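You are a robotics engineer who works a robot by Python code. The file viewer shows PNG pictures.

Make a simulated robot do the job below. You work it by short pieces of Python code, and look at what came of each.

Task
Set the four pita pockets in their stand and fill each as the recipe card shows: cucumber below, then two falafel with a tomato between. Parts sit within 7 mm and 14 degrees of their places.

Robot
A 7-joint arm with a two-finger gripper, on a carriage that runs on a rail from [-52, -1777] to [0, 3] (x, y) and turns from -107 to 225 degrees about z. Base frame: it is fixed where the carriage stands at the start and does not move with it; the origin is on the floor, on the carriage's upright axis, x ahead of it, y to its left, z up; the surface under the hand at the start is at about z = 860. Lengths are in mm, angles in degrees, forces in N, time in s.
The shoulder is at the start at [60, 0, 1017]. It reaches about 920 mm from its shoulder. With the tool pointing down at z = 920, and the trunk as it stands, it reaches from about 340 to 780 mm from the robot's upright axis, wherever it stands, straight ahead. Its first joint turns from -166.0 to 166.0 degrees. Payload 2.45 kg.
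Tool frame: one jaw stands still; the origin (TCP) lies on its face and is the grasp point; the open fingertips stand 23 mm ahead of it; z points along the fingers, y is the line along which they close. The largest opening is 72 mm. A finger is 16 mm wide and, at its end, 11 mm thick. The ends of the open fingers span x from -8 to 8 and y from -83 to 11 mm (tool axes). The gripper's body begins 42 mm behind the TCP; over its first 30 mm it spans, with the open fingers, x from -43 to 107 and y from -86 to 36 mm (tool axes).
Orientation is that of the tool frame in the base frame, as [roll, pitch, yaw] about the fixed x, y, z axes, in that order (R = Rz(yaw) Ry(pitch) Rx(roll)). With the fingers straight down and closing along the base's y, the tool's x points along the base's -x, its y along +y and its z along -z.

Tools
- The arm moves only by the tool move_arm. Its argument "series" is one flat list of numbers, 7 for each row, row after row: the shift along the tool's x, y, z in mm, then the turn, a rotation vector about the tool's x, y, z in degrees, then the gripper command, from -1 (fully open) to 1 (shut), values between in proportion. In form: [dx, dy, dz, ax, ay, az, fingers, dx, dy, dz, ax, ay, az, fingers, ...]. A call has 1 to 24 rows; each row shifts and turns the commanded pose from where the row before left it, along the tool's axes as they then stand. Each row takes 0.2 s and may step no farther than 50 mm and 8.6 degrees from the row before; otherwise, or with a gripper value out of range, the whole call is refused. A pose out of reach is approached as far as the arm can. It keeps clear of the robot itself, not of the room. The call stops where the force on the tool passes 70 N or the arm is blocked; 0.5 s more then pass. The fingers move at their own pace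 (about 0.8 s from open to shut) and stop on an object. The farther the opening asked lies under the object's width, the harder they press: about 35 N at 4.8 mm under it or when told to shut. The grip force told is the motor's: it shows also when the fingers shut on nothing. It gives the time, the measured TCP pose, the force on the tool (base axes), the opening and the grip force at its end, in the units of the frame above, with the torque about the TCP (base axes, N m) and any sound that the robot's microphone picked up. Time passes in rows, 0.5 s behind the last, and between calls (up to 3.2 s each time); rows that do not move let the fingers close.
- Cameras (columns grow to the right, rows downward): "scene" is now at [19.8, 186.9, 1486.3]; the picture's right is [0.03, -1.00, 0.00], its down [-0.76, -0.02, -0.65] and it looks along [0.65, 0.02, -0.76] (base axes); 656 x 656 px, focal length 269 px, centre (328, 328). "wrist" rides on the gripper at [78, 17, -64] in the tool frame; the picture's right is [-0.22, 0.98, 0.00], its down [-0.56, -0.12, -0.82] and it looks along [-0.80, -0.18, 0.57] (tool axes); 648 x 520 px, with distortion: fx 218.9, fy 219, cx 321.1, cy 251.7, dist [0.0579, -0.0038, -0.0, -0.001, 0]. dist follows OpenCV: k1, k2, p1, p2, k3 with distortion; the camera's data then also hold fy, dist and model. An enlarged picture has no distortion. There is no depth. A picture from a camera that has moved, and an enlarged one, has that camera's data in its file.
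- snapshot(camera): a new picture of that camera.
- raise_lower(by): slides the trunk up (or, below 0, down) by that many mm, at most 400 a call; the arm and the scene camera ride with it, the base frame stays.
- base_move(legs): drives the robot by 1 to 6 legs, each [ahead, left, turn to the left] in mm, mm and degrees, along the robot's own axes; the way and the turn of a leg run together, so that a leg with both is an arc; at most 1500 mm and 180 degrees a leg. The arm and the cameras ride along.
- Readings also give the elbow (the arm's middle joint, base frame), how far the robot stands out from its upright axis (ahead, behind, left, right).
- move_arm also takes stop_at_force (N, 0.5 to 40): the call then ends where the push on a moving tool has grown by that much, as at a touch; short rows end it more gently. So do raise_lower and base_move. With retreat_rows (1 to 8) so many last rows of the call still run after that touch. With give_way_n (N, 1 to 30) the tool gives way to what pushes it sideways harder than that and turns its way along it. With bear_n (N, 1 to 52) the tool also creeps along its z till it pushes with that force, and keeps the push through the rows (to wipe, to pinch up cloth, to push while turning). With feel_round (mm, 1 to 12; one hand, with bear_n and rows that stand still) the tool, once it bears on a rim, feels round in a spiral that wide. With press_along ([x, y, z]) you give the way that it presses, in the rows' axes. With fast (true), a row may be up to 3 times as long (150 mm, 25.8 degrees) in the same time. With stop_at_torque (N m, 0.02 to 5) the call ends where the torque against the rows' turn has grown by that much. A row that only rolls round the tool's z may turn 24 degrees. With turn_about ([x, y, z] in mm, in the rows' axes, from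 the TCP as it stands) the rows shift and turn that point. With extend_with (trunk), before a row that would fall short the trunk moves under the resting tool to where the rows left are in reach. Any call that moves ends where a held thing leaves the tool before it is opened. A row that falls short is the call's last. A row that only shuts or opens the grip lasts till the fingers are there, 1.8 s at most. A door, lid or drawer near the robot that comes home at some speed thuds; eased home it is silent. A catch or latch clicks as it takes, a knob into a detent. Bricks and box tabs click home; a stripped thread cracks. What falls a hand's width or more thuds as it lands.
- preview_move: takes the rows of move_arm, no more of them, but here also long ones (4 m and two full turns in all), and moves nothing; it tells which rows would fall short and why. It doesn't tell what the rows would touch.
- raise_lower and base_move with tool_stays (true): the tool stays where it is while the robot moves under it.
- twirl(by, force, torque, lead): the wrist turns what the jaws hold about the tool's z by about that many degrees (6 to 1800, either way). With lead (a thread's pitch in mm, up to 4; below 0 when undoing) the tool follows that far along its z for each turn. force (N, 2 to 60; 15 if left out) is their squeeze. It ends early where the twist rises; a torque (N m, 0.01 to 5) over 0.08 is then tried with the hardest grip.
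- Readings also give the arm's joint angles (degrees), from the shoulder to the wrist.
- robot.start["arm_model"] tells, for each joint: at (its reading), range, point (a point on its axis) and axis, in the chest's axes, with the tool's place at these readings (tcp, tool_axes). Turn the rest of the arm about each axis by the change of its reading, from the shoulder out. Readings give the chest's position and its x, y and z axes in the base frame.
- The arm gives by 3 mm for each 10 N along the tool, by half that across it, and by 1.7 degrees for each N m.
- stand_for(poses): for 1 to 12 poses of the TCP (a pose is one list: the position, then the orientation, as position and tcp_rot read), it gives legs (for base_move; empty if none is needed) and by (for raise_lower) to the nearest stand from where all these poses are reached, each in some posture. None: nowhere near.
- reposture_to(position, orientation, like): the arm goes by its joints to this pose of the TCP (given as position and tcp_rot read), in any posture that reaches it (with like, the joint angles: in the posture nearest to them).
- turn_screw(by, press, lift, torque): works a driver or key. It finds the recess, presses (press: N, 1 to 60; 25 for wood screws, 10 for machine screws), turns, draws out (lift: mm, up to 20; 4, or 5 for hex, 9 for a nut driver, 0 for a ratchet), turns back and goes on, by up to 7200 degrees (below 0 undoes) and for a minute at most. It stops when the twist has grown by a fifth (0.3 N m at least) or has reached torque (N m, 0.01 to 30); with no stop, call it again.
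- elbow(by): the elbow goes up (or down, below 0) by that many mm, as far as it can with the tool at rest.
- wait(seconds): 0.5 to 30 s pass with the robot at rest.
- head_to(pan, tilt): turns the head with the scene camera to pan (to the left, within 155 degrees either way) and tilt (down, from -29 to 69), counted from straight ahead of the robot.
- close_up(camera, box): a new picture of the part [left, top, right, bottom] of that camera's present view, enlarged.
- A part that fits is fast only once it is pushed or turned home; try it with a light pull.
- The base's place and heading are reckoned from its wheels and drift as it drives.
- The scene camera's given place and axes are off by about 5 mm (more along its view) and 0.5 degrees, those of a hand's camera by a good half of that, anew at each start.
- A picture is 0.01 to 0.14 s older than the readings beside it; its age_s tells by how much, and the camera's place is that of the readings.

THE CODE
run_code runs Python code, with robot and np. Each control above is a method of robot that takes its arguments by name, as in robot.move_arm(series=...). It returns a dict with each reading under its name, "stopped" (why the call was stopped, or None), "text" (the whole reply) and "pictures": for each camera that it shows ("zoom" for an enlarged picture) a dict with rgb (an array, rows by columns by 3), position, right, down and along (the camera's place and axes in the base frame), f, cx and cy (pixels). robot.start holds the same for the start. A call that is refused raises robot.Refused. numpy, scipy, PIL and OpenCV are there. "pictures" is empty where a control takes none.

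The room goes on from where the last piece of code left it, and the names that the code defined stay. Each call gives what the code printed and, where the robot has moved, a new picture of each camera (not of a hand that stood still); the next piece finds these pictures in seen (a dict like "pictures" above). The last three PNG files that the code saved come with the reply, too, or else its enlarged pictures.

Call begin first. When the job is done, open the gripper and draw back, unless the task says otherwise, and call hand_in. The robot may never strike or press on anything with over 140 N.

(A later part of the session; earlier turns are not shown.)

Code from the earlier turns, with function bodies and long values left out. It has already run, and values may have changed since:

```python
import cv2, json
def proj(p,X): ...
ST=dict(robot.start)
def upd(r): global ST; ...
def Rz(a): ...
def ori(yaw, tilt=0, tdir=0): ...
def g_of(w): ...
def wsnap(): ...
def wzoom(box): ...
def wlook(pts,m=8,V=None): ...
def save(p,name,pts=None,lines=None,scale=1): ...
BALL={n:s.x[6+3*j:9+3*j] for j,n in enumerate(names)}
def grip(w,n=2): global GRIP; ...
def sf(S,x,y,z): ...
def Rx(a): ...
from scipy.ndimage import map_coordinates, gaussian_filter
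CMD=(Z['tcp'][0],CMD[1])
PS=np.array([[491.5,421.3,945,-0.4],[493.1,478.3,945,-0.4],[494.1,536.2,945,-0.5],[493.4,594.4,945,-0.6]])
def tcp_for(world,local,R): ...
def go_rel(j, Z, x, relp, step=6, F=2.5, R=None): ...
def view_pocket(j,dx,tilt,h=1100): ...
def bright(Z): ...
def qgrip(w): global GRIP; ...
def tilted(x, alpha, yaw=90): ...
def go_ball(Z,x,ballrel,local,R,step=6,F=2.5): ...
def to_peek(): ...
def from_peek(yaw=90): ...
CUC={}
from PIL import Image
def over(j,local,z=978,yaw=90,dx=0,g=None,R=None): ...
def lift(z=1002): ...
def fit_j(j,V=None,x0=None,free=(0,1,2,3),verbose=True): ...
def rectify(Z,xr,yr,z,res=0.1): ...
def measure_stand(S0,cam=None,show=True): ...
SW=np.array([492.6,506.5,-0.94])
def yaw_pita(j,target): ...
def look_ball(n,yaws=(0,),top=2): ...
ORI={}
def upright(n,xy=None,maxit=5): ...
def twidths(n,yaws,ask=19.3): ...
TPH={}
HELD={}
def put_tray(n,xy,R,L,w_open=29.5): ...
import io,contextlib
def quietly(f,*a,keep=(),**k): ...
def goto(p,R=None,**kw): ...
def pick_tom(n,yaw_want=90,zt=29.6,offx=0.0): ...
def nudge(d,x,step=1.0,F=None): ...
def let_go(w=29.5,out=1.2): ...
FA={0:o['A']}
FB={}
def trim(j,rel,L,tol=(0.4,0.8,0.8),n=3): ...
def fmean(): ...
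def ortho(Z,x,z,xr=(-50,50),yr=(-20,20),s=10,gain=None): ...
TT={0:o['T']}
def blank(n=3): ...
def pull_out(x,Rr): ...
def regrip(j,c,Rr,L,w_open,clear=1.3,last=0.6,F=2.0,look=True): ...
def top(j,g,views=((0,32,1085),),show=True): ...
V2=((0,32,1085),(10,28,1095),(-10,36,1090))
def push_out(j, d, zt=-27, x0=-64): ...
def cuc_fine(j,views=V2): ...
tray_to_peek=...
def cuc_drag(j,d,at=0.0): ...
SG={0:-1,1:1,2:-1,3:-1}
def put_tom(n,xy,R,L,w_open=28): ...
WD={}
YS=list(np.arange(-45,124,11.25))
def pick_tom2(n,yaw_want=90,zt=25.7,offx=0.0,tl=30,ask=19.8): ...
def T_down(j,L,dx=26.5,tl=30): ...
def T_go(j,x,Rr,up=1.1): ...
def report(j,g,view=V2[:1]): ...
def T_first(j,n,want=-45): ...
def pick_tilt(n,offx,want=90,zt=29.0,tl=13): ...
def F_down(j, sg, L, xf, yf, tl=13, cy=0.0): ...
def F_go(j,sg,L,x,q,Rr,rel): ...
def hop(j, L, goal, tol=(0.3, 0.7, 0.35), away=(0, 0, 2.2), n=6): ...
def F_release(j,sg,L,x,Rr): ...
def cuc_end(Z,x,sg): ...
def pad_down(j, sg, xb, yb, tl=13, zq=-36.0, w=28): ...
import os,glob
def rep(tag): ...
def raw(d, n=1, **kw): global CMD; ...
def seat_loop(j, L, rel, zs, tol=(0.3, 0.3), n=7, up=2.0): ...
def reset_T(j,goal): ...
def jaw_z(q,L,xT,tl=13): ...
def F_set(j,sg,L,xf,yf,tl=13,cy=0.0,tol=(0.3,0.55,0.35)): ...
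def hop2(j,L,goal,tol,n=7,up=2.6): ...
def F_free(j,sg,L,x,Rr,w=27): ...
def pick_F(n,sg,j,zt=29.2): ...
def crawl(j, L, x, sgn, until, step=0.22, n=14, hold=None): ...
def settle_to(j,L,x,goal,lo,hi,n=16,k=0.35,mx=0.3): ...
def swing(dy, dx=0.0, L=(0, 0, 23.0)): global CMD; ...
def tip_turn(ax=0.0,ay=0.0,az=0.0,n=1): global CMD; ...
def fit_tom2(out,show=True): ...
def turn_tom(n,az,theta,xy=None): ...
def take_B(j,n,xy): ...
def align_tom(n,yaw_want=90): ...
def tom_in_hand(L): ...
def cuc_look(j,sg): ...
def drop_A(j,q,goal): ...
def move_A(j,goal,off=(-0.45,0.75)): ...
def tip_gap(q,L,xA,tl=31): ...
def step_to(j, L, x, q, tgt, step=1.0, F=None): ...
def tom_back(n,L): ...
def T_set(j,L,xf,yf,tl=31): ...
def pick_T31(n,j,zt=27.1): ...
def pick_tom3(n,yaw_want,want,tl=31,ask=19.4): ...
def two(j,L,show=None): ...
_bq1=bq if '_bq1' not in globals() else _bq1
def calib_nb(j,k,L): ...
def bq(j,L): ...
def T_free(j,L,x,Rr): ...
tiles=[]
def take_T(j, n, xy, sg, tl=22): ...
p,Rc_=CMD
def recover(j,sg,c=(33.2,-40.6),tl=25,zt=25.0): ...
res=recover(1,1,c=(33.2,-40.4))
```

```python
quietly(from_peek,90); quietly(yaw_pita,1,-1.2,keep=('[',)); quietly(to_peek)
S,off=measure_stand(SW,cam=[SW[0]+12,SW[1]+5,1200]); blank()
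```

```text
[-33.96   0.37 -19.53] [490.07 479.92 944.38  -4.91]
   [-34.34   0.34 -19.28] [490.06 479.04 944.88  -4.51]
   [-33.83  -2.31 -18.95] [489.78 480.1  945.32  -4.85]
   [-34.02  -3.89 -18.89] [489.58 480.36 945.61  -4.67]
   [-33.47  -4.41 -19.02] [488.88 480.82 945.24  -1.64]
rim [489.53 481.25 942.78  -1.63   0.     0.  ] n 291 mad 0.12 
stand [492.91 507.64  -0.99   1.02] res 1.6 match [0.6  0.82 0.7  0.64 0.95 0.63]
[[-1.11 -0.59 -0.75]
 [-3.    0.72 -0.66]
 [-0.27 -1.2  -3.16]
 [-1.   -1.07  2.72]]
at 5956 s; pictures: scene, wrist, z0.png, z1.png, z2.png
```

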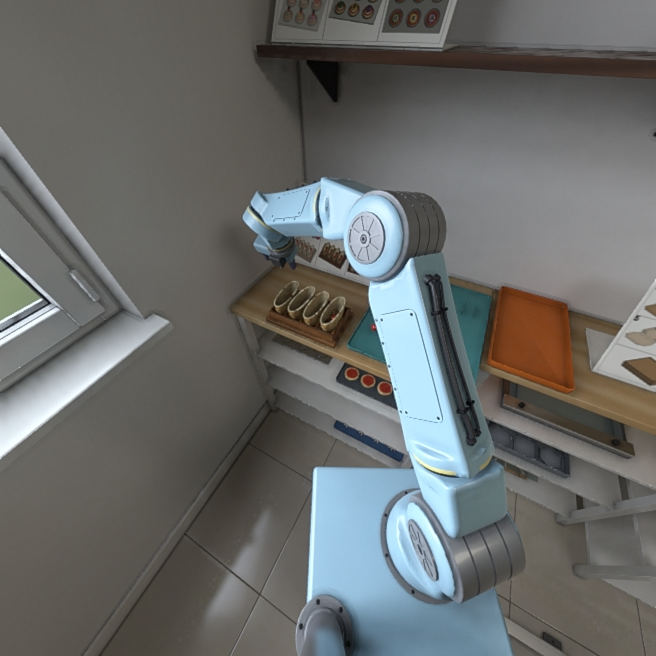

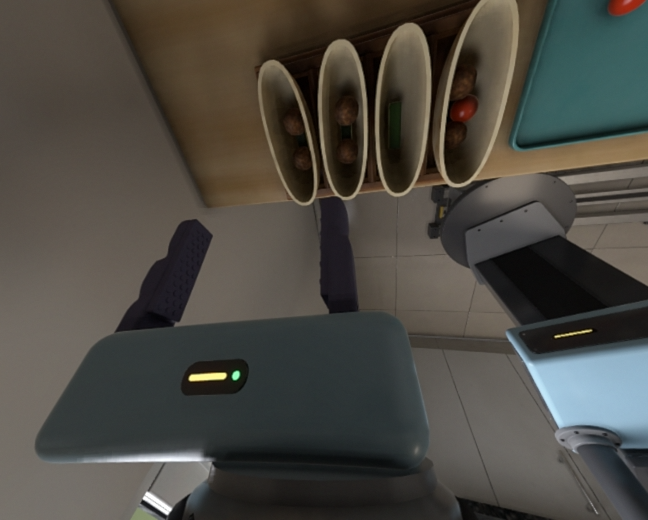

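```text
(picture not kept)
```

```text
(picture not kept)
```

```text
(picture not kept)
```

```python
quietly(from_peek,90); push_out(1,2.6); quietly(to_peek)
S,off=measure_stand(SW,cam=[SW[0]+12,SW[1]+5,1200])
e=cuc_fine(1,V2[:2]); blank()
```

```text
start [-63.17   0.49 -27.13] [491.77 479.88 946.04  -1.91]
   [-62.39   1.16 -27.73] -1.8 moved 0.4 False
   [-63.81  -0.35 -26.83] -1.9 moved 3.0 False
stand [492.5  508.97  -0.88   1.02] res 1.2 match [0.59 0.83 0.74 0.61 0.95 0.74]
[[-1.09 -0.69 -0.74]
 [-1.62  0.6  -0.56]
 [-0.34 -1.28 -3.12]
 [-1.13 -1.19  2.78]]
cucumber ends [[-25.25, 19.95], [-25.25, 20.0]] centre -2.64
at 5979 s; pictures: scene, wrist, z0.png, z1.png, z2.png
```

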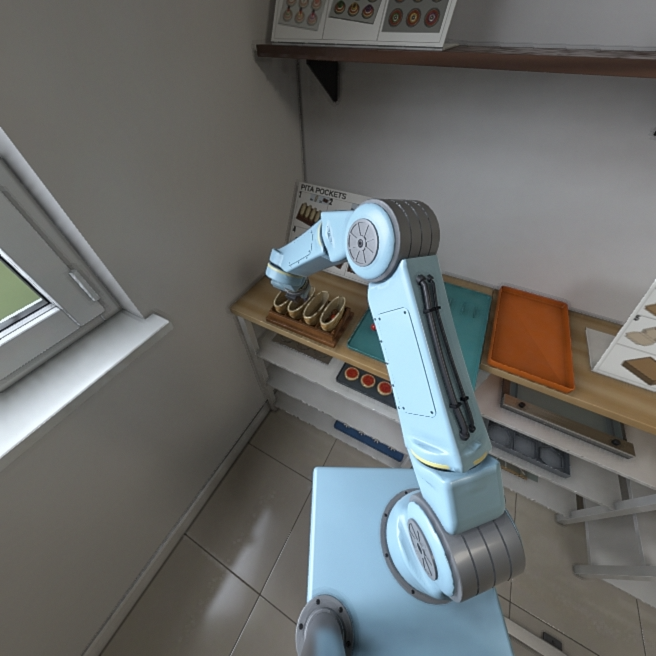

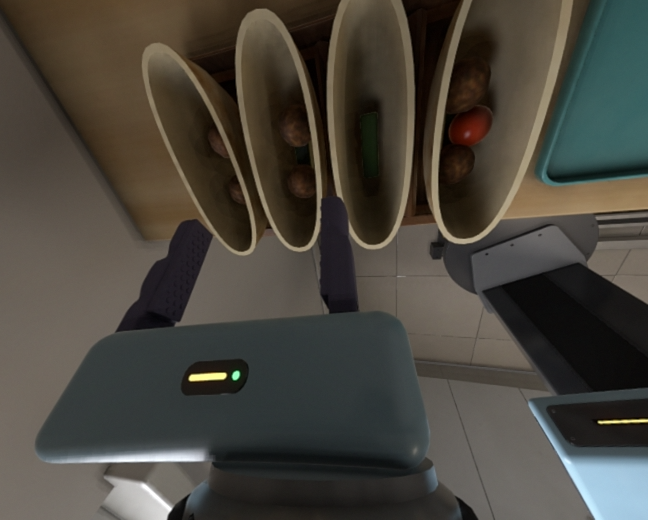

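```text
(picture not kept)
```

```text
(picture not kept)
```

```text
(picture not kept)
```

```python
def relpos(j,k,L):
    with contextlib.redirect_stdout(io.StringIO()): Z0,x0,q0=_bq1(k,L); Z,x,q=_bq1(j,L)
    return Z,x,q,Rz(x0[3]).T@(x[:3]-x0[:3]),x[3]-x0[3]
def push_out2(j,d,zt=-27,x0=-65.5):
    Rr=ori(90+PS[j,3])@Rx(30); Lt=np.array([0,-13.0,21.0]); k=j-1 if j else 1
    Z,x=quietly(over,j,Lt,R=Rr,dx=-95,z=985,g=g_of(2))
    r=quietly(go_ball,Z,x,[-80,0,-8],Lt,Rr,step=6); assert not r['stopped']
    Z,x,q=bq(j,Lt); r=nudge(np.array([x0-3,0,zt])-q,x,step=2.5,F=2.5); assert not r['stopped']
    Z,x,q0=quietly(trim,j,[x0,0,zt],Lt,tol=(1,0.5,1),n=2); Z,x,q,r0,a0=relpos(j,k,Lt); print('start',q,r0,a0)
    for it in range(24):
        raw(Rz(x[3])@np.array([0.45,-0.2*q[1],0])); upd(robot.wait(seconds=0.6)); Z,x,q,r1,a1=relpos(j,k,Lt); print('  ',q,(r1-r0).round(2),'%.1f'%(a1-a0))
        if r1[0]-r0[0]>d-0.35: break
    nudge([-6,0,2],x,step=1.5); nudge([-12,0,25],x,step=6); quietly(lift)
quietly(from_peek,90); push_out2(1,1.8); quietly(to_peek)
e=cuc_fine(1,V2[:2])
for it in range(3):
    need=0.1-CUC[1][0]
    if abs(need)<0.45: break
    cuc_drag(1,need+np.sign(need)*0.6); e=cuc_fine(1,V2[:2])
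S,off=measure_stand(SW,cam=[SW[0]+12,SW[1]+5,1200]); blank()
```

```text
start [-65.37   0.11 -27.52] [-1.86 59.09  0.34] 0.09133595482935863
   [-65.45   0.12 -27.54] [ 0.02  0.01 -0.01] 0.0
   [-64.99  -0.1  -27.29] [-0.03  0.23  0.02] -0.2
   [-64.62   0.51 -27.48] [-0.33 -0.22  0.22] -0.1
   [-63.65  -0.51 -27.31] [-0.09  0.23 -0.07] -0.1
   [-63.77  -0.7  -27.21] [ 0.    0.39 -0.14] -0.2
   [-63.76  -0.66 -27.22] [ 0.01  0.37 -0.14] -0.1
   [-60.63  -0.67 -26.68] [-1.56 -0.06  0.23] -1.2
   [-63.82  -0.93 -27.03] [0.43 0.49 0.  ] -0.4
   [-63.76  -0.91 -27.02] [ 1.32  0.7  -0.11] -0.6
   [-62.75   1.12 -27.18] [ 0.86 -1.89  1.03] -1.5
   [-63.61   0.23 -26.35] [ 3.27  0.08 -0.  ] -0.0
cucumber ends [[-25.35, 19.85], [-25.2, 20.05]] centre -2.66
cucumber ends [[-23.75, 21.7], [-23.6, 21.7]] centre -0.99
cucumber ends [[-24.15, 21.15], [-24.05, 21.35]] centre -1.42
cucumber ends [[-22.85, 22.45], [-22.95, 22.55]] centre -0.20
stand [491.98 509.47  -0.98   1.02] res 0.5 match [0.6  0.84 0.83 0.56 0.95 0.9 ]
[[-0.99 -0.46 -0.69]
 [ 1.75  0.71 -0.46]
 [-0.29 -1.06 -3.09]
 [-1.12 -0.9   2.81]]
at 6071 s; pictures: scene, wrist, z0.png, z1.png, z2.png
```

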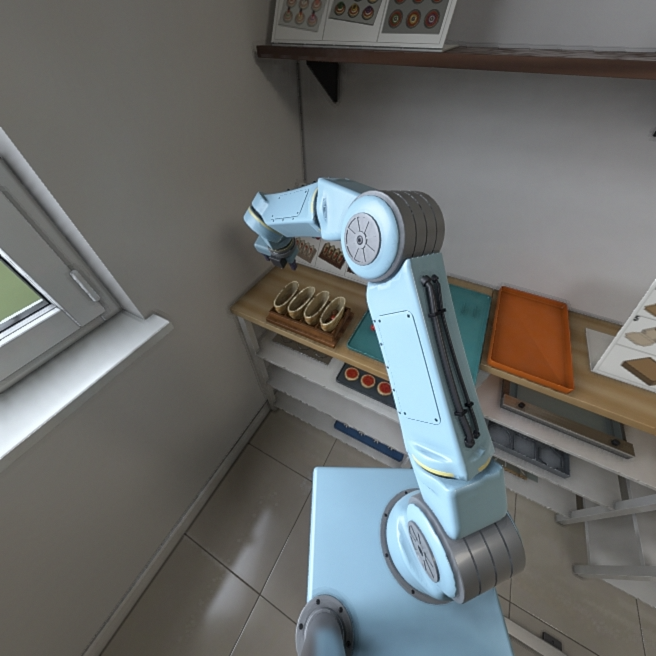

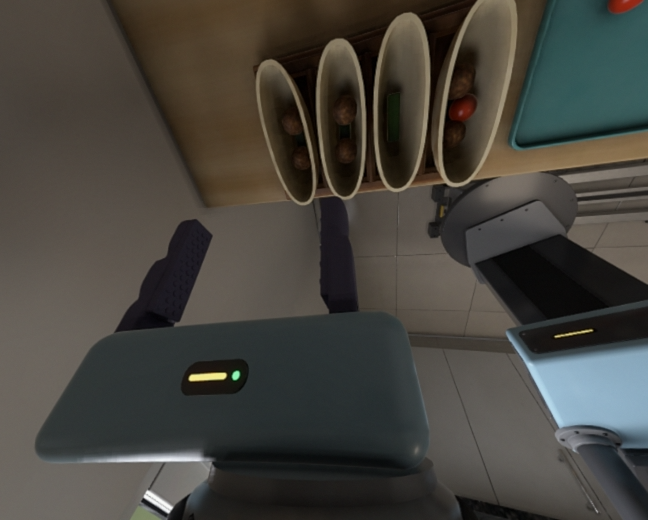

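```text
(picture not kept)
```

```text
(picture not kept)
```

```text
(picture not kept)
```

```python
def push_in(j,d,dy=0.0):
    # slide pita j by d along its x, pushing its end from inside, measured against a neighbour
    sg=np.sign(d); x0=-31 if sg<0 else 21; k=j-1 if j else 1; L0=np.zeros(3)
    Z,x=quietly(over,j,[0,0,23],g=g_of(10),dx=x0-sg*6)
    r=go_rel(j,Z,x,[x0-sg*4,0,-21],step=6,F=2.5); assert not r['stopped']
    Z,x,q=quietly(trim,j,[x0,dy,-21],L0,tol=(0.8,0.6,1),n=2); Z,x,q,r0,a0=relpos(j,k,L0); print('start',q,r0,a0)
    for it in range(24):
        raw(Rz(x[3])@np.array([sg*0.45,0.2*(dy-q[1]),0])); upd(robot.wait(seconds=0.6)); Z,x,q,r1,a1=relpos(j,k,L0); print('  ',q,(r1-r0).round(2),'%.1f'%(a1-a0),ST['wrist_force'])
        if sg*(r1[0]-r0[0])>abs(d)-0.4 or abs(ST['wrist_force'][0])>3: break
    nudge([-sg*5,0,3],x,step=1.5); quietly(lift); PS[j,3]=x[3]
PS[1,0]+=0; quietly(from_peek,90); push_in(1,-1.5); quietly(to_peek)
e=cuc_fine(1,V2[:2]); S,off=measure_stand(SW,cam=[SW[0]+12,SW[1]+5,1200]); blank()
```

```text
start [-31.46   0.08 -21.26] [ 1.89 59.15  0.22] 0.07779380703385375
   [-31.54   0.03 -21.17] [-0.02  0.04 -0.03] -0.0 [0.1, -1.0, -0.7]
   [-32.03   0.87 -21.19] [ 0.03  0.03 -0.08] -0.1 [0.6, 0.0, 0.4]
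   [-32.94   0.4  -21.14] [-0.01  0.03 -0.04] 0.0 [-0.4, -0.4, 0.4]
   [-33.77  -0.14 -21.1 ] [-0.14  0.18 -0.14] -0.1 [-0.1, -0.2, -0.2]
   [-34.26   0.86 -21.2 ] [-0.01 -0.01  0.04] -0.1 [0.2, -0.3, 0.3]
   [-34.67  -0.51 -21.22] [-0.06  0.26 -0.23] 0.1 [0.6, -0.2, 0.2]
   [-34.8    0.25 -21.28] [-0.4  -0.05  0.04] -0.5 [0.1, -0.2, -0.8]
   [-34.79   0.19 -21.19] [-0.36 -0.08 -0.06] -0.6 [0.7, 1.0, 0.6]
   [-35.13  -0.44 -21.13] [-0.89  0.34 -0.29] -0.3 [0.6, -0.4, -0.2]
   [-35.14  -0.42 -21.16] [-0.91  0.31 -0.23] -0.3 [0.5, -0.1, 1.3]
   [-35.12  -0.44 -21.17] [-0.94  0.34 -0.27] -0.3 [-0.2, 0.1, 0.1]
   [-35.51   0.17 -21.47] [-1.88  0.34  0.29] 0.2 [0.4, 0.4, 0.5]
cucumber ends [[-22.95, 22.4], [-22.9, 22.45]] centre -0.25
stand [491.71 507.93  -0.87   1.02] res 0.6 match [0.58 0.84 0.81 0.63 0.96 0.9 ]
[[-0.9  -0.32 -0.66]
 [-0.15  0.94 -1.51]
 [-0.27 -1.01 -3.08]
 [-1.09 -0.93  2.78]]
at 6103 s; pictures: scene, wrist, z0.png, z1.png, z2.png
```

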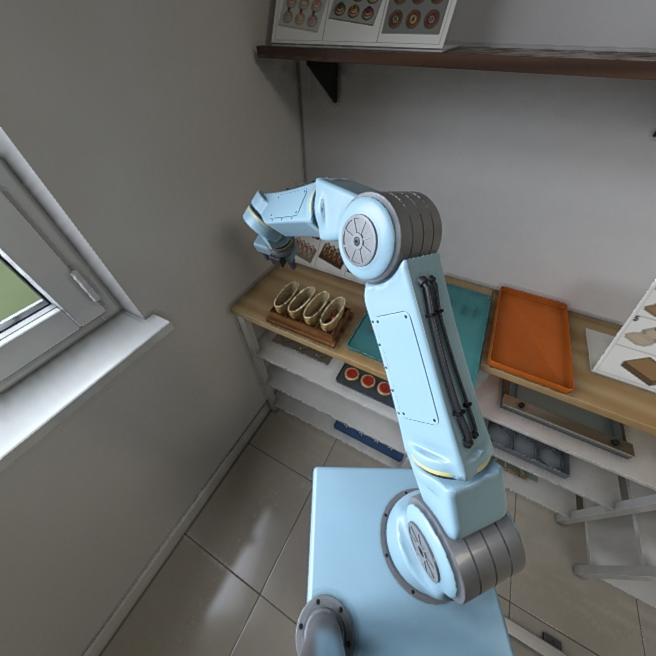

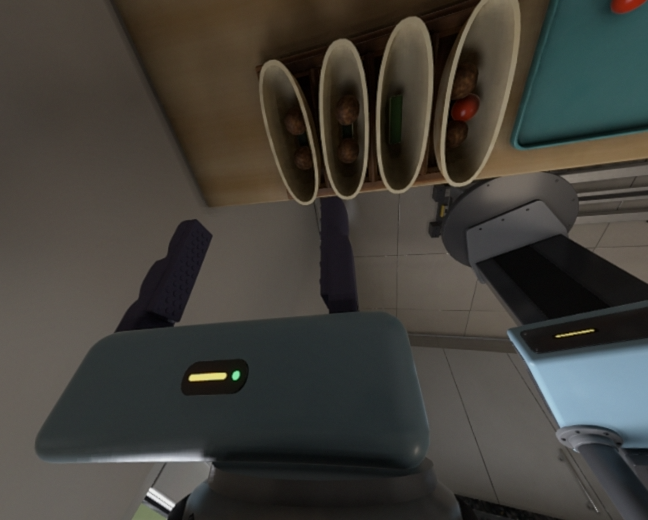

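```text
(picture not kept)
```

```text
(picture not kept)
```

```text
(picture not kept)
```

```python
def cuc_sides(j,xs=(-15,0,15)):
    out=[]
    for v in V2[:2]:
        Z,x=quietly(view_pocket,j,*v); row=[]
        for x0 in xs:
            ys=np.arange(-10,10,0.05); X_,Y_=np.meshgrid(np.arange(x0-3,x0+3,0.3),ys); P=x[:3]+np.stack([X_.ravel(),Y_.ravel(),np.full(X_.size,-50.4)],1)@Rz(x[3]).T; uv=proj(Z,P)
            a=Z['rgb'].astype(float); ch=[map_coordinates(a[...,k],[uv[:,1],uv[:,0]],order=1).reshape(X_.shape).mean(1) for k in range(2)]
            g=ch[0]/ch[1]; m=g<(np.median(g[np.abs(ys)<3])+np.median(g[np.abs(ys)>8.5]))/2; i=np.nonzero(m)[0]; row.append([ys[i[0]],ys[i[-1]]])
        out.append(row)
    out=np.mean(out,0); print('sides',out.round(2).tolist(),'centre',out.mean(1).round(2)); CUC[j][1]=out.mean()
    Image.fromarray(ortho(Z,x,-50.4,xr=(-30,30),yr=(-10,10),s=18)).save('a.png'); return out
cuc_sides(1); blank(2)
```

```text
sides [[-6.07, 6.15], [-7.62, 6.85], [-8.0, 7.0]] centre [ 0.04 -0.39 -0.5 ]
at 6105 s; pictures: scene, wrist, a.png, z0.png, z1.png
```

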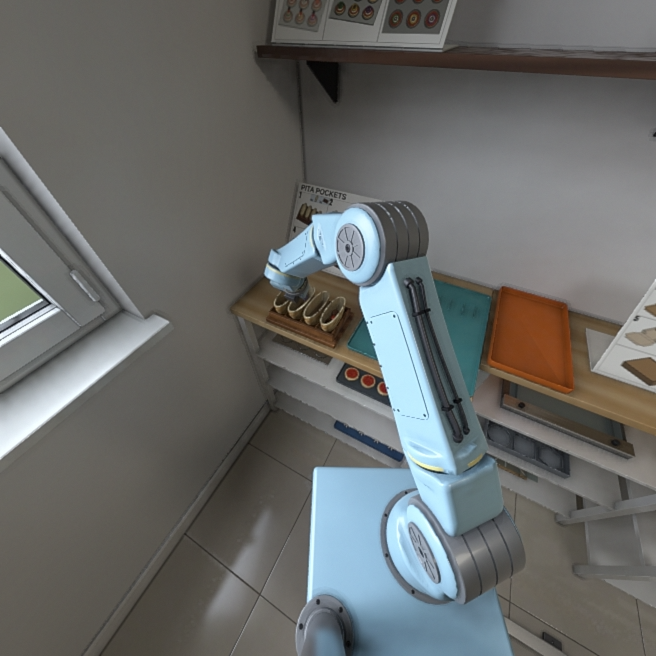

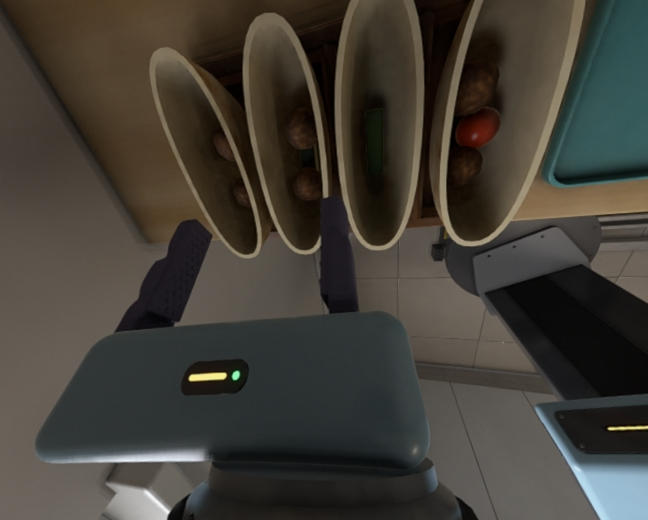

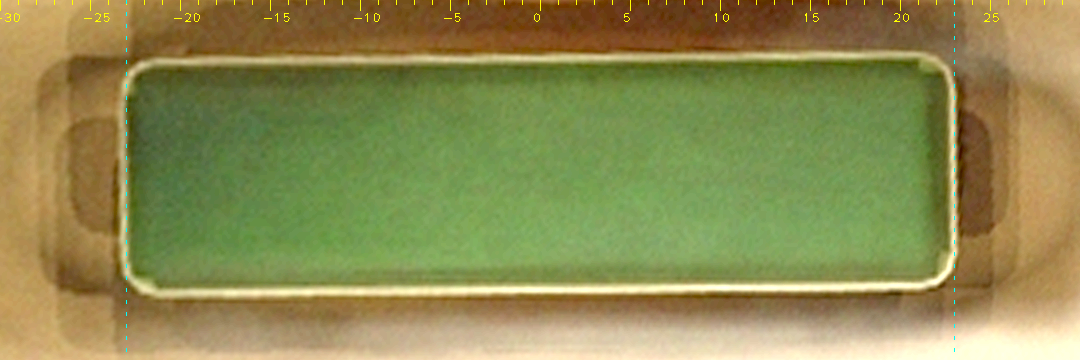

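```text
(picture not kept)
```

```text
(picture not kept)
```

```python
SG[1]=-1
def T_settle(j,L,goal,off):
    g=np.r_[np.array(goal)+off,-36.5]; Z,x,q=bq(j,L)
    nudge((g-q)*[0.9,0.9,1]+[0,0,0.6],x,step=0.6); upd(robot.wait(seconds=0.7))
    Z,x,q,ok=quietly(settle_to,j,L,x,g,g-[0.35,0.3,0.5],g+[0.35,0.4,0.6],n=40); print(ok,'held at',q,'yaw %.1f'%x[3],fmean()); assert ok
    let_go(26,0.8); quietly(to_peek)
    o=top(j,{'T':tuple(goal)},V2[:2]); TT[j]=o['T']; c1,c2=cuc_look(j,-1),cuc_look(j,1); CUC[j][0]=(c1.mean()+c2.mean())/2
    print('cucumber centre',c1,c2,'T rel %.2f'%(TT[j][0]-CUC[j][0]),'top-bq',TT[j][:2]-q[:2])
def T_put(j,n,goal,off=(0.7,0.95)):
    s=SG[j]; off=np.array(off)
    X=quietly(pick_tom,n,-45,zt=25.5,offx=s*3.5,keep=('HELD',)); assert ST['width']>21.0 and abs(X-[s*3.5,-10.9,25.2]).max()<1.6
    L=np.array([X[0],-10.85,X[2]]); Rr=ori(-90+PS[j,3]); rel=np.array(goal)+off; p,Rc_=CMD
    quietly(goto,[p[0],p[1],1010],Rc_,step=25,gain=0.15,quiet=True); quietly(goto,[510,340,1010],Rr,gain=0.15,quiet=True)
    Z,x=quietly(over,j,L,R=Rr,dx=rel[0],z=985)
    r=quietly(go_ball,Z,x,[rel[0],rel[1]*0.7,-20],L,Rr,step=6); assert not r['stopped']
    Z,x,q=quietly(trim,j,[rel[0],rel[1]*0.9,-31],L,tol=(0.6,0.7,1.5),n=2)
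    T_settle(j,L,goal,off)
quietly(from_peek,0); quietly(goto,[540,330,1010],ori(0),gain=0.15,quiet=True); align_tom('t1',-20)
T_put(1,'t1',(CUC[1][0]-0.15,-5.45)); blank(2)
```

```text
t1 flat grip [(np.float64(-15.667513365194722), np.float64(20.3), 16.1), (np.float64(-15.667513365194722), np.float64(20.6), 15.8)]
HELD t1 w 21.6 gf 12.8 L [ -3.5  -10.84  26.28] q 0.01
True held at [  0.52  -4.29 -36.51] yaw -2.8 [-0.3 -0.8  0.5]
pocket 1 T x -0.02 y -4.92 yaw 0 q 0.21 (sd 0.06)
cucumber centre [-0.32 -0.32] [0.32 0.42] T rel -0.04 top-bq [-0.54 -0.63]
at 6189 s; pictures: scene, wrist, top.png, z0.png, z1.png
```

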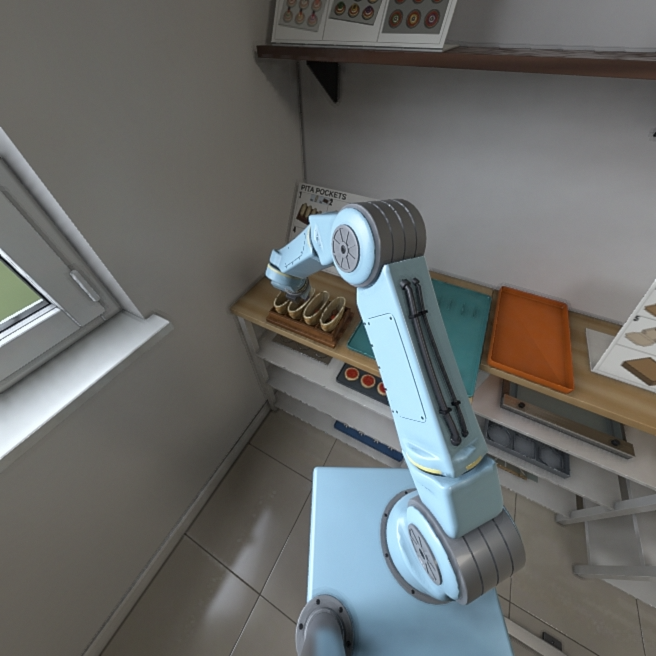

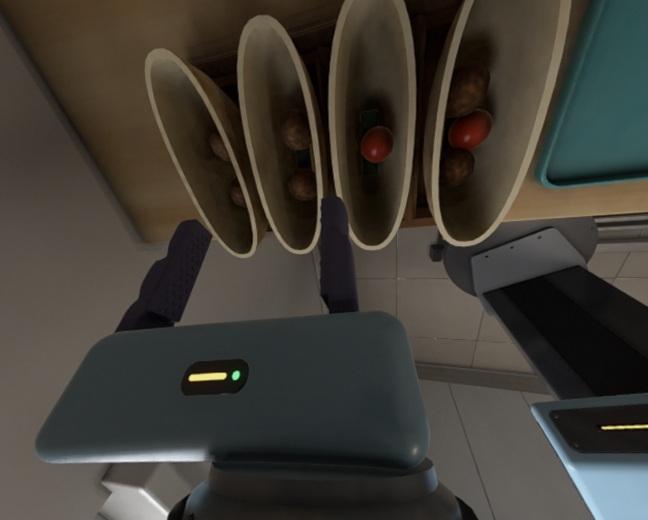

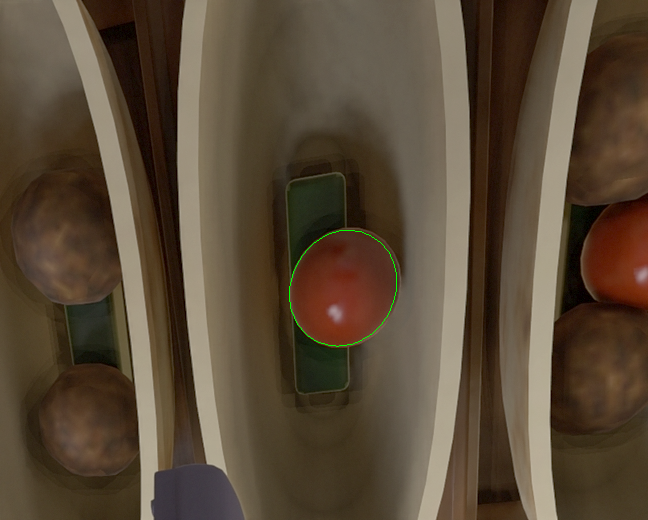

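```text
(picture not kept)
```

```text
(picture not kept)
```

```python
def T_again(j,goal,off=(0.6,0.7)):
    s=SG[j]; quietly(from_peek,0); Rr=ori(-90+PS[j,3]); L=np.array([s*3.3,-10.85,24.8]); off=np.array(off)
    c=np.r_[TT[j][:2]+off*[0.6,1],-37.2]
    Z,x,q=quietly(regrip,j,c,Rr,L,26.5,clear=1.2,last=0.8,keep=('in ',)); assert q[2]<-36.0
    L=L+Rr.T@Rz(x[3])@(c-q); r=grip(19.8); assert r['grasp_force']>4; L[1]=-10.85
    nudge([0,0,1.5],x,step=0.6); T_settle(j,L,goal,off)
CUC[1][0]=-0.28
T_again(1,(-0.45,-5.55)); blank(2)
```

```text
in False seen [  0.61  -5.25 -36.91] reckoned [  0.93  -5.02 -37.  ] [0.2, -0.7, -0.9]
grip ask 19.8 -> 21.6 gf 11.7 F [0.6, 0.7, -1.1] None
True held at [ -0.18  -5.07 -36.59] yaw -3.3 [ 0.4 -0.9 -0.8]
pocket 1 T x -1.02 y -5.61 yaw 0 q 0.21 (sd 0.03)
cucumber centre [-0.27 -0.37] [0.32 0.32] T rel -1.02 top-bq [-0.84 -0.54]
at 6235 s; pictures: scene, wrist, top.png, z0.png, z1.png
```

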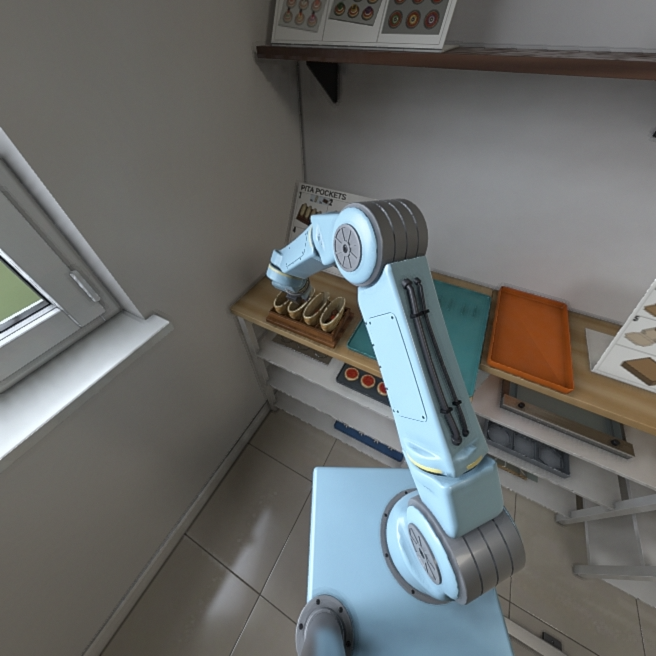

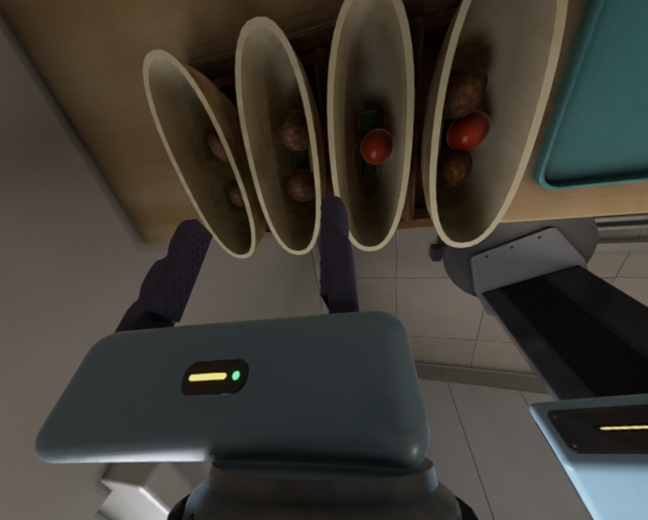

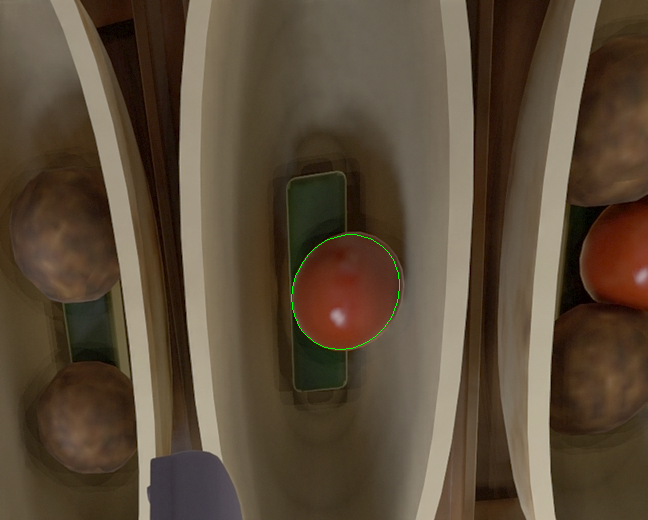

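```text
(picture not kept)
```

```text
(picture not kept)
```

```python
CUC[1][0]=-0.3
OFF2={1:np.array([0.07,1.05]),-1:np.array([-0.12,-0.57])}   # bq minus final place
def F_in(j,sg,L,x_desc,yf,cy=0.0,tl=13):
    Rr=ori(-90*sg+PS[j,3]-cy)@Rx(tl); rel=np.array([x_desc,yf+OFF2[sg][1]]); p,Rc_=CMD
    zr=max(-24.3-jaw_z(np.r_[rel[0]-sg*0.8,rel[1],0],L,TT[j][0]+(0.3 if sg>0 else 0),tl),-34.9); print('descend at',rel,'to z %.2f'%zr)
    if p[1]<380: quietly(goto,[p[0],p[1],1012],Rc_,step=20,gain=0.15,quiet=True); quietly(goto,[500,340,1012],Rr,step=25,astep=5,gain=0.15,quiet=True)
    Z,x=quietly(over,j,L,R=Rr,dx=rel[0]+sg*1.0,z=985); assert ST['grasp_force']>6
    r=quietly(go_ball,Z,x,[rel[0]+sg*1.0,rel[1],-12],L,Rr,step=6); assert not r['stopped']
    Z,x,q=quietly(trim,j,[rel[0]+sg*0.6,rel[1],-22],L,tol=(0.6,0.6,1.5),n=2); print('at',q)
    Z,x,q=quietly(trim,j,[rel[0]+sg*0.2,rel[1]+SG[j]*0.2,-27.5],L,tol=(0.45,0.5,1.0),n=3); print('at',q)
    Z,x,q=step_to(j,L,x,q,[rel[0]+sg*0.1,rel[1]+SG[j]*0.2,-31.0],step=0.7)
    Z,x,q=step_to(j,L,x,q,[rel[0],rel[1]+SG[j]*0.2,zr+0.4],step=0.5); print(fmean(),ST['joint angles'],ST['grasp_force'])
    return Z,x,q,Rr,np.r_[rel,zr]
def F_window(j,sg,L,x,g,xlo,xhi,n=30):
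    # xlo,xhi: window of |x|
    lo=np.array([min(sg*xlo,sg*xhi),g[1]-0.5,g[2]-0.45]); hi=np.array([max(sg*xlo,sg*xhi),g[1]+0.5,g[2]+0.65])
    return settle_to(j,L,x,(sg*(0.4*xlo+0.6*xhi),g[1],g[2]+0.1),lo,hi,n=n,k=0.25,mx=0.22)
quietly(from_peek,90)
L=pick_F('f1',-1,1); print(L)
Z,x,q,Rr,g=F_in(1,-1,L,-23.1,2.4,cy=HELD['cy'])
Z,x,q,ok=F_window(1,-1,L,x,g,22.05,22.7); print(ok,'jaw %.2f'%jaw_z(q,L,TT[1][0]),fmean()); blank()
```

```text
HELD f1 w 23.2 gf 16.3 L [ -3.05 -12.07  29.14] z est [28.6 29.1] q 0.06 corr 0.72 lean x,y [-0.3 -0.6] corner off 0.8
after a jog [ -2.14 -11.69  28.23] q 0.01 23.2 15.9
[ -2.6  -11.88  28.68]
descend at [-23.1    1.83] to z -34.05
at [-23.78   1.59 -21.37]
at [-23.65   2.01 -27.66]
at [-23.69   1.   -31.34] yaw -3.3 
at [-23.38   2.44 -33.6 ] yaw -3.5 
[0.8 0.6 1. ] [-25.9, 48.6, 2.4, 88.0, -32.1, 44.1, -29.1] 15.6
   [-23.38   2.44 -33.57] yaw -3.5
   [-23.37   2.46 -33.58] yaw -3.5
   [-23.39   2.44 -33.56] yaw -3.5
   [-22.92   1.38 -33.48] yaw -3.6
   [-22.93   1.38 -33.49] yaw -3.6
   [-22.93   1.39 -33.49] yaw -3.6
   [-22.02   1.95 -33.59] yaw -3.5
   [-22.04   1.98 -33.56] yaw -3.5
   [-22.46   1.78 -34.36] yaw -3.3
True jaw -24.57 [-0.1 -0.3 -0.3]
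at 6282 s; pictures: scene, wrist, z0.png, z1.png, z2.png
```

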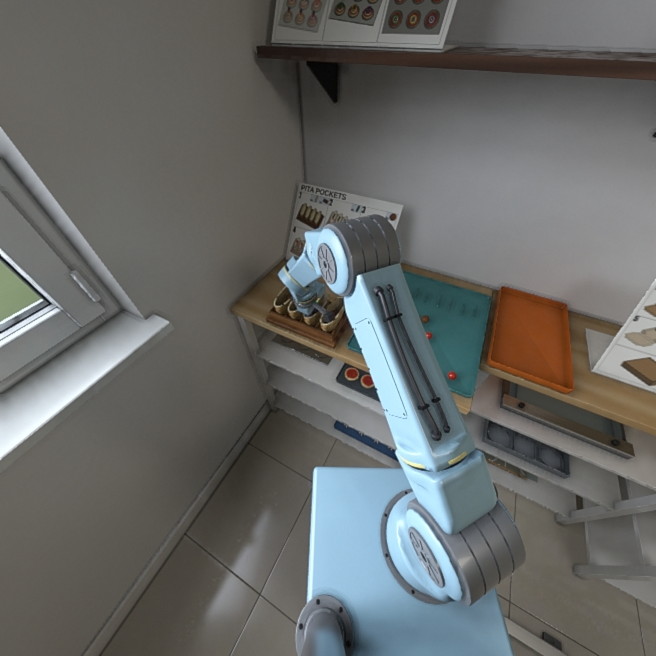

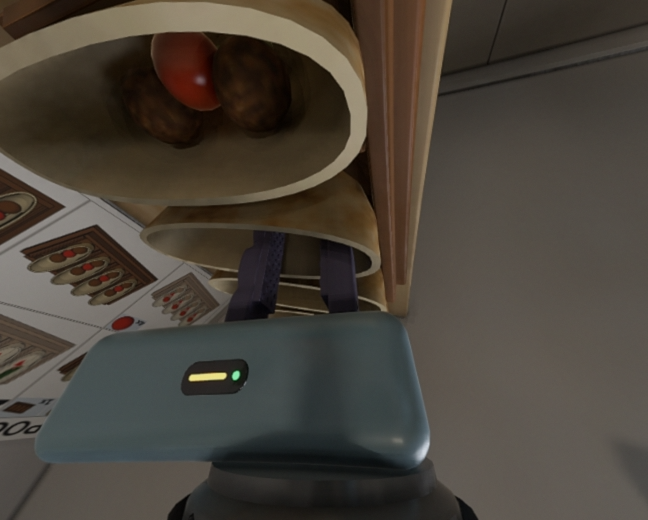

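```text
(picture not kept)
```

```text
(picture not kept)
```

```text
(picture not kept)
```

```python
q=F_free(1,-1,L,x,Rr)
o=top(1,{'B':(-22.3,2.4),'T':(-0.2,-5.6)},V2[:2]); FB[1]=o['B']; TT[1]=o['T']; print('far end',cuc_look(1,1),PS[1]); CUC[1][0]=-0.3; blank(2)
```

```text
released at [-22.48   1.76 -34.37]
pocket 1 B x -22.45 y 2.11 yaw 0 q 0.87 (sd 0.02)  T x 0.16 y -5.72 yaw 0 q 0.17 (sd 0.00)
far end [0.37 0.37] [492.65 478.86 945.    -3.38]
at 6295 s; pictures: scene, wrist, top.png, z0.png, z1.png
```

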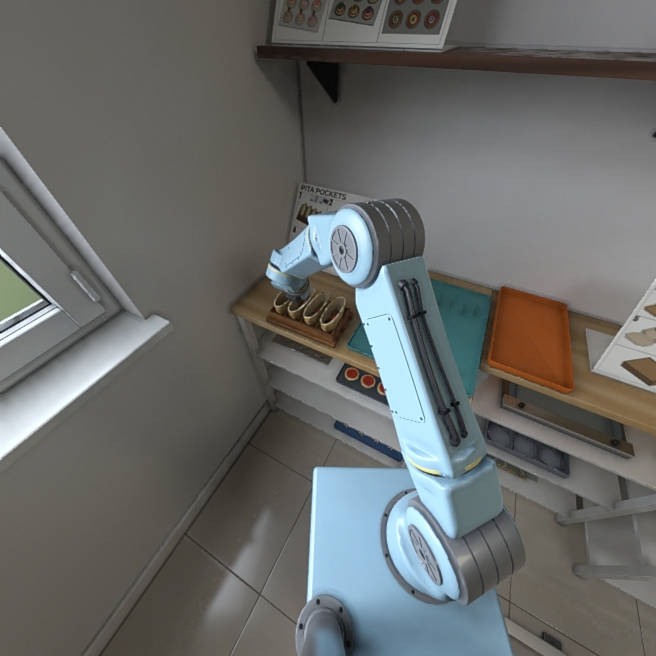

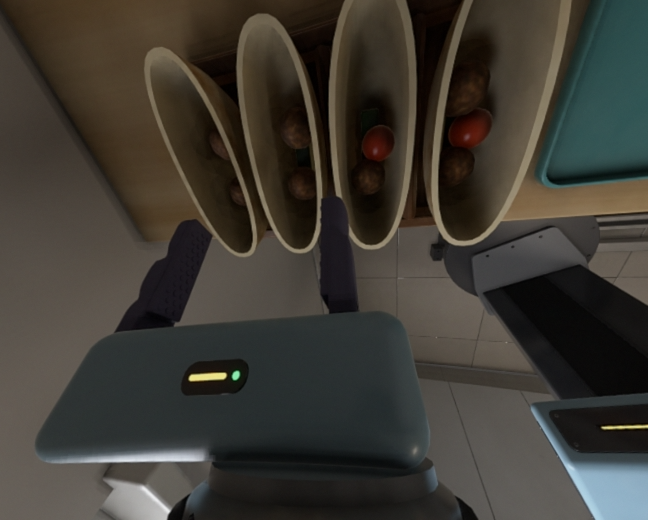

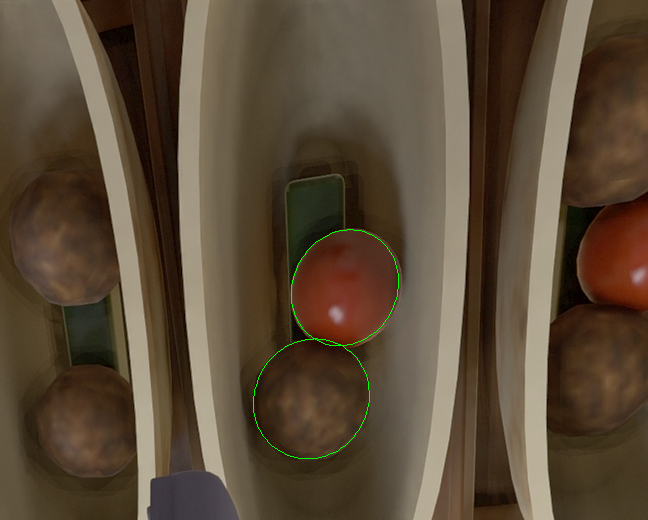

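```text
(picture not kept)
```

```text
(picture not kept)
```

```python
quietly(from_peek,0)
L=pick_F('f2',1,1); print(L)
Z,x,q,Rr,g=F_in(1,1,L,22.95,2.55,cy=HELD['cy'])
Z,x,q,ok=F_window(1,1,L,x,g,21.85,22.55); print(ok,'jaw %.2f'%jaw_z(q,L,TT[1][0]),fmean()); blank()
```

```text
HELD f2 w 23.3 gf 12.3 L [  1.89 -12.04  29.21] z est [29.6 29.2] q 0.05 corr 0.66 lean x,y [ 0.8 -0.1] corner off 0.6
after a jog [  1.89 -11.89  29.26] q 0.01 23.3 12.3
[  1.89 -11.96  29.24]
descend at [22.95  3.6 ] to z -34.71
at [ 23.14   4.28 -21.01]
at [ 23.12   3.21 -27.05]
at [ 22.92   3.12 -30.27] yaw -3.3 
at [ 22.91   2.31 -34.51] yaw -3.4 
[-0.4  0.3 -0.8] [-27.6, 65.9, -29.5, 54.9, 9.0, 91.7, 90.6] 12.7
   [ 22.95   2.31 -34.53] yaw -3.4
   [ 22.92   2.33 -34.53] yaw -3.5
   [ 22.39   3.22 -34.59] yaw -3.6
True jaw -24.05 [-0.5  0.6  0.7]
at 6338 s; pictures: scene, wrist, z0.png, z1.png, z2.png
```

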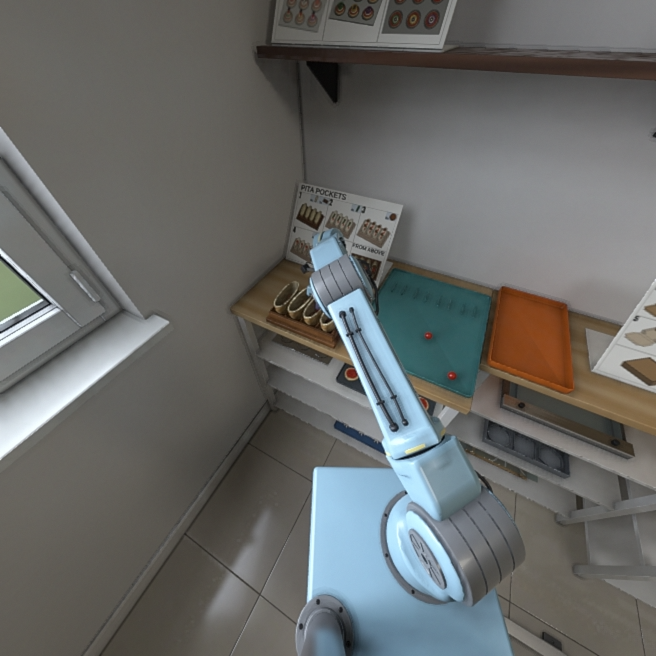

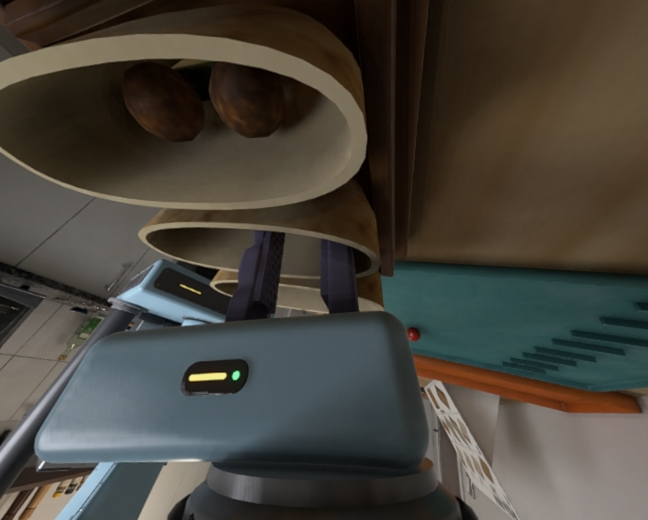

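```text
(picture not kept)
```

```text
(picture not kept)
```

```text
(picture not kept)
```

```python
q=F_free(1,1,L,x,Rr)
o=top(1,{'A':(22.3,2.2),'B':FB[1][:2],'T':TT[1][:2]},V2[:2]); FA[1]=o['A']; FB[1]=o['B']; TT[1]=o['T']
```

```text
released at [ 22.42   3.22 -34.57]
pocket 1 A x 22.57 y 2.42 yaw 1 q 0.76 (sd 0.00)  B x -22.49 y 2.05 yaw 0 q 0.85 (sd 0.02)  T x -0.12 y -5.86 yaw 0 q 0.11 (sd 0.11)
at 6355 s; pictures: scene, wrist, top.png
```

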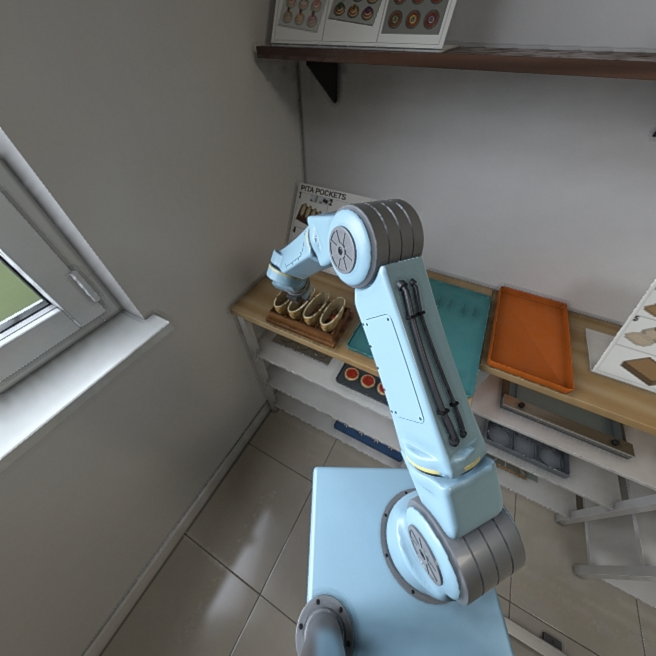

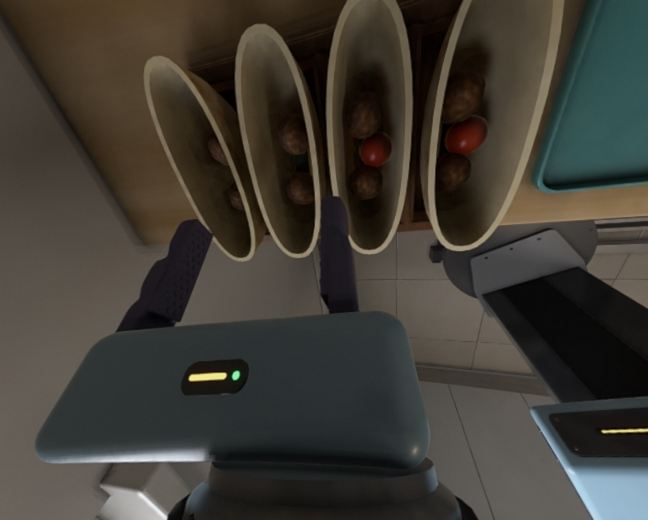

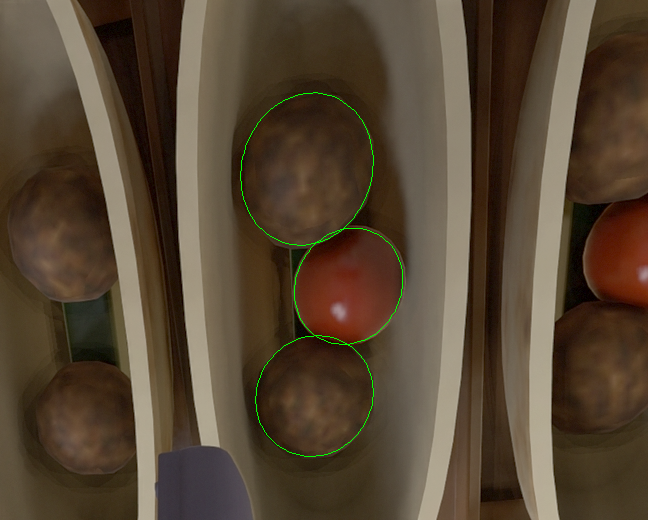

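```python
S,off=measure_stand(SW,cam=[SW[0]+12,SW[1]+5,1200])
quietly(goto,tcp_for([470,400,1130],[84,18,-65],ori(180,25,10)),ori(180,25,10),gain=0.15,quiet=True)
V=wsnap(); Z=wlook(np.array([[370,320,860],[600,320,860],[370,470,860],[600,470,860]],float),2,V)
def box(S,hx,hy,z): return [sf(S,a*hx,b*hy,z) for a,b in ((1,1),(1,-1),(-1,-1),(-1,1),(1,1))]
XS=np.array([fit_j(j,V,verbose=False)[1] for j in (0,1)]); print(XS[:,:4],PS[:2])
im=rectify(Z,(360,600),(310,430),866,res=0.25); im=np.clip(255*(im/np.percentile(im,99.5))**0.8,0,255).astype(np.uint8).copy()
for xx in range(360,601,20): cv2.line(im,(0,int((600-xx)*4)),(12,int((600-xx)*4)),(255,255,0),1); cv2.putText(im,str(xx),(14,int((600-xx)*4)+4),0,0.4,(255,255,0))
for yy in range(320,430,20): cv2.line(im,(int((430-yy)*4),0),(int((430-yy)*4),12),(255,255,0),1); cv2.putText(im,str(yy),(int((430-yy)*4)-10,24),0,0.4,(255,255,0))
Image.fromarray(im).save('a.png')
save(bright(Z),'b.png',lines=[box(S,82.5,132.5,879),box(S,71,118.6,895)],scale=1.5); blank(1)
```

```text
stand [492.63 507.09  -0.95   1.02] res 0.4 match [0.61 0.84 0.64 0.49 0.95 0.9 ]
[[-0.91 -0.1  -0.61]
 [-0.2   0.73 -2.26]
 [-0.35 -0.85 -3.02]
 [-1.23 -0.78  2.85]]
[[491.14 421.15 943.73  -1.77]
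 [492.77 480.25 943.1   -3.45]] [[490.67 420.87 945.    -1.75]
 [490.93 478.95 945.    -3.37]]
at 6358 s; pictures: scene, wrist, a.png, b.png, z0.png
```

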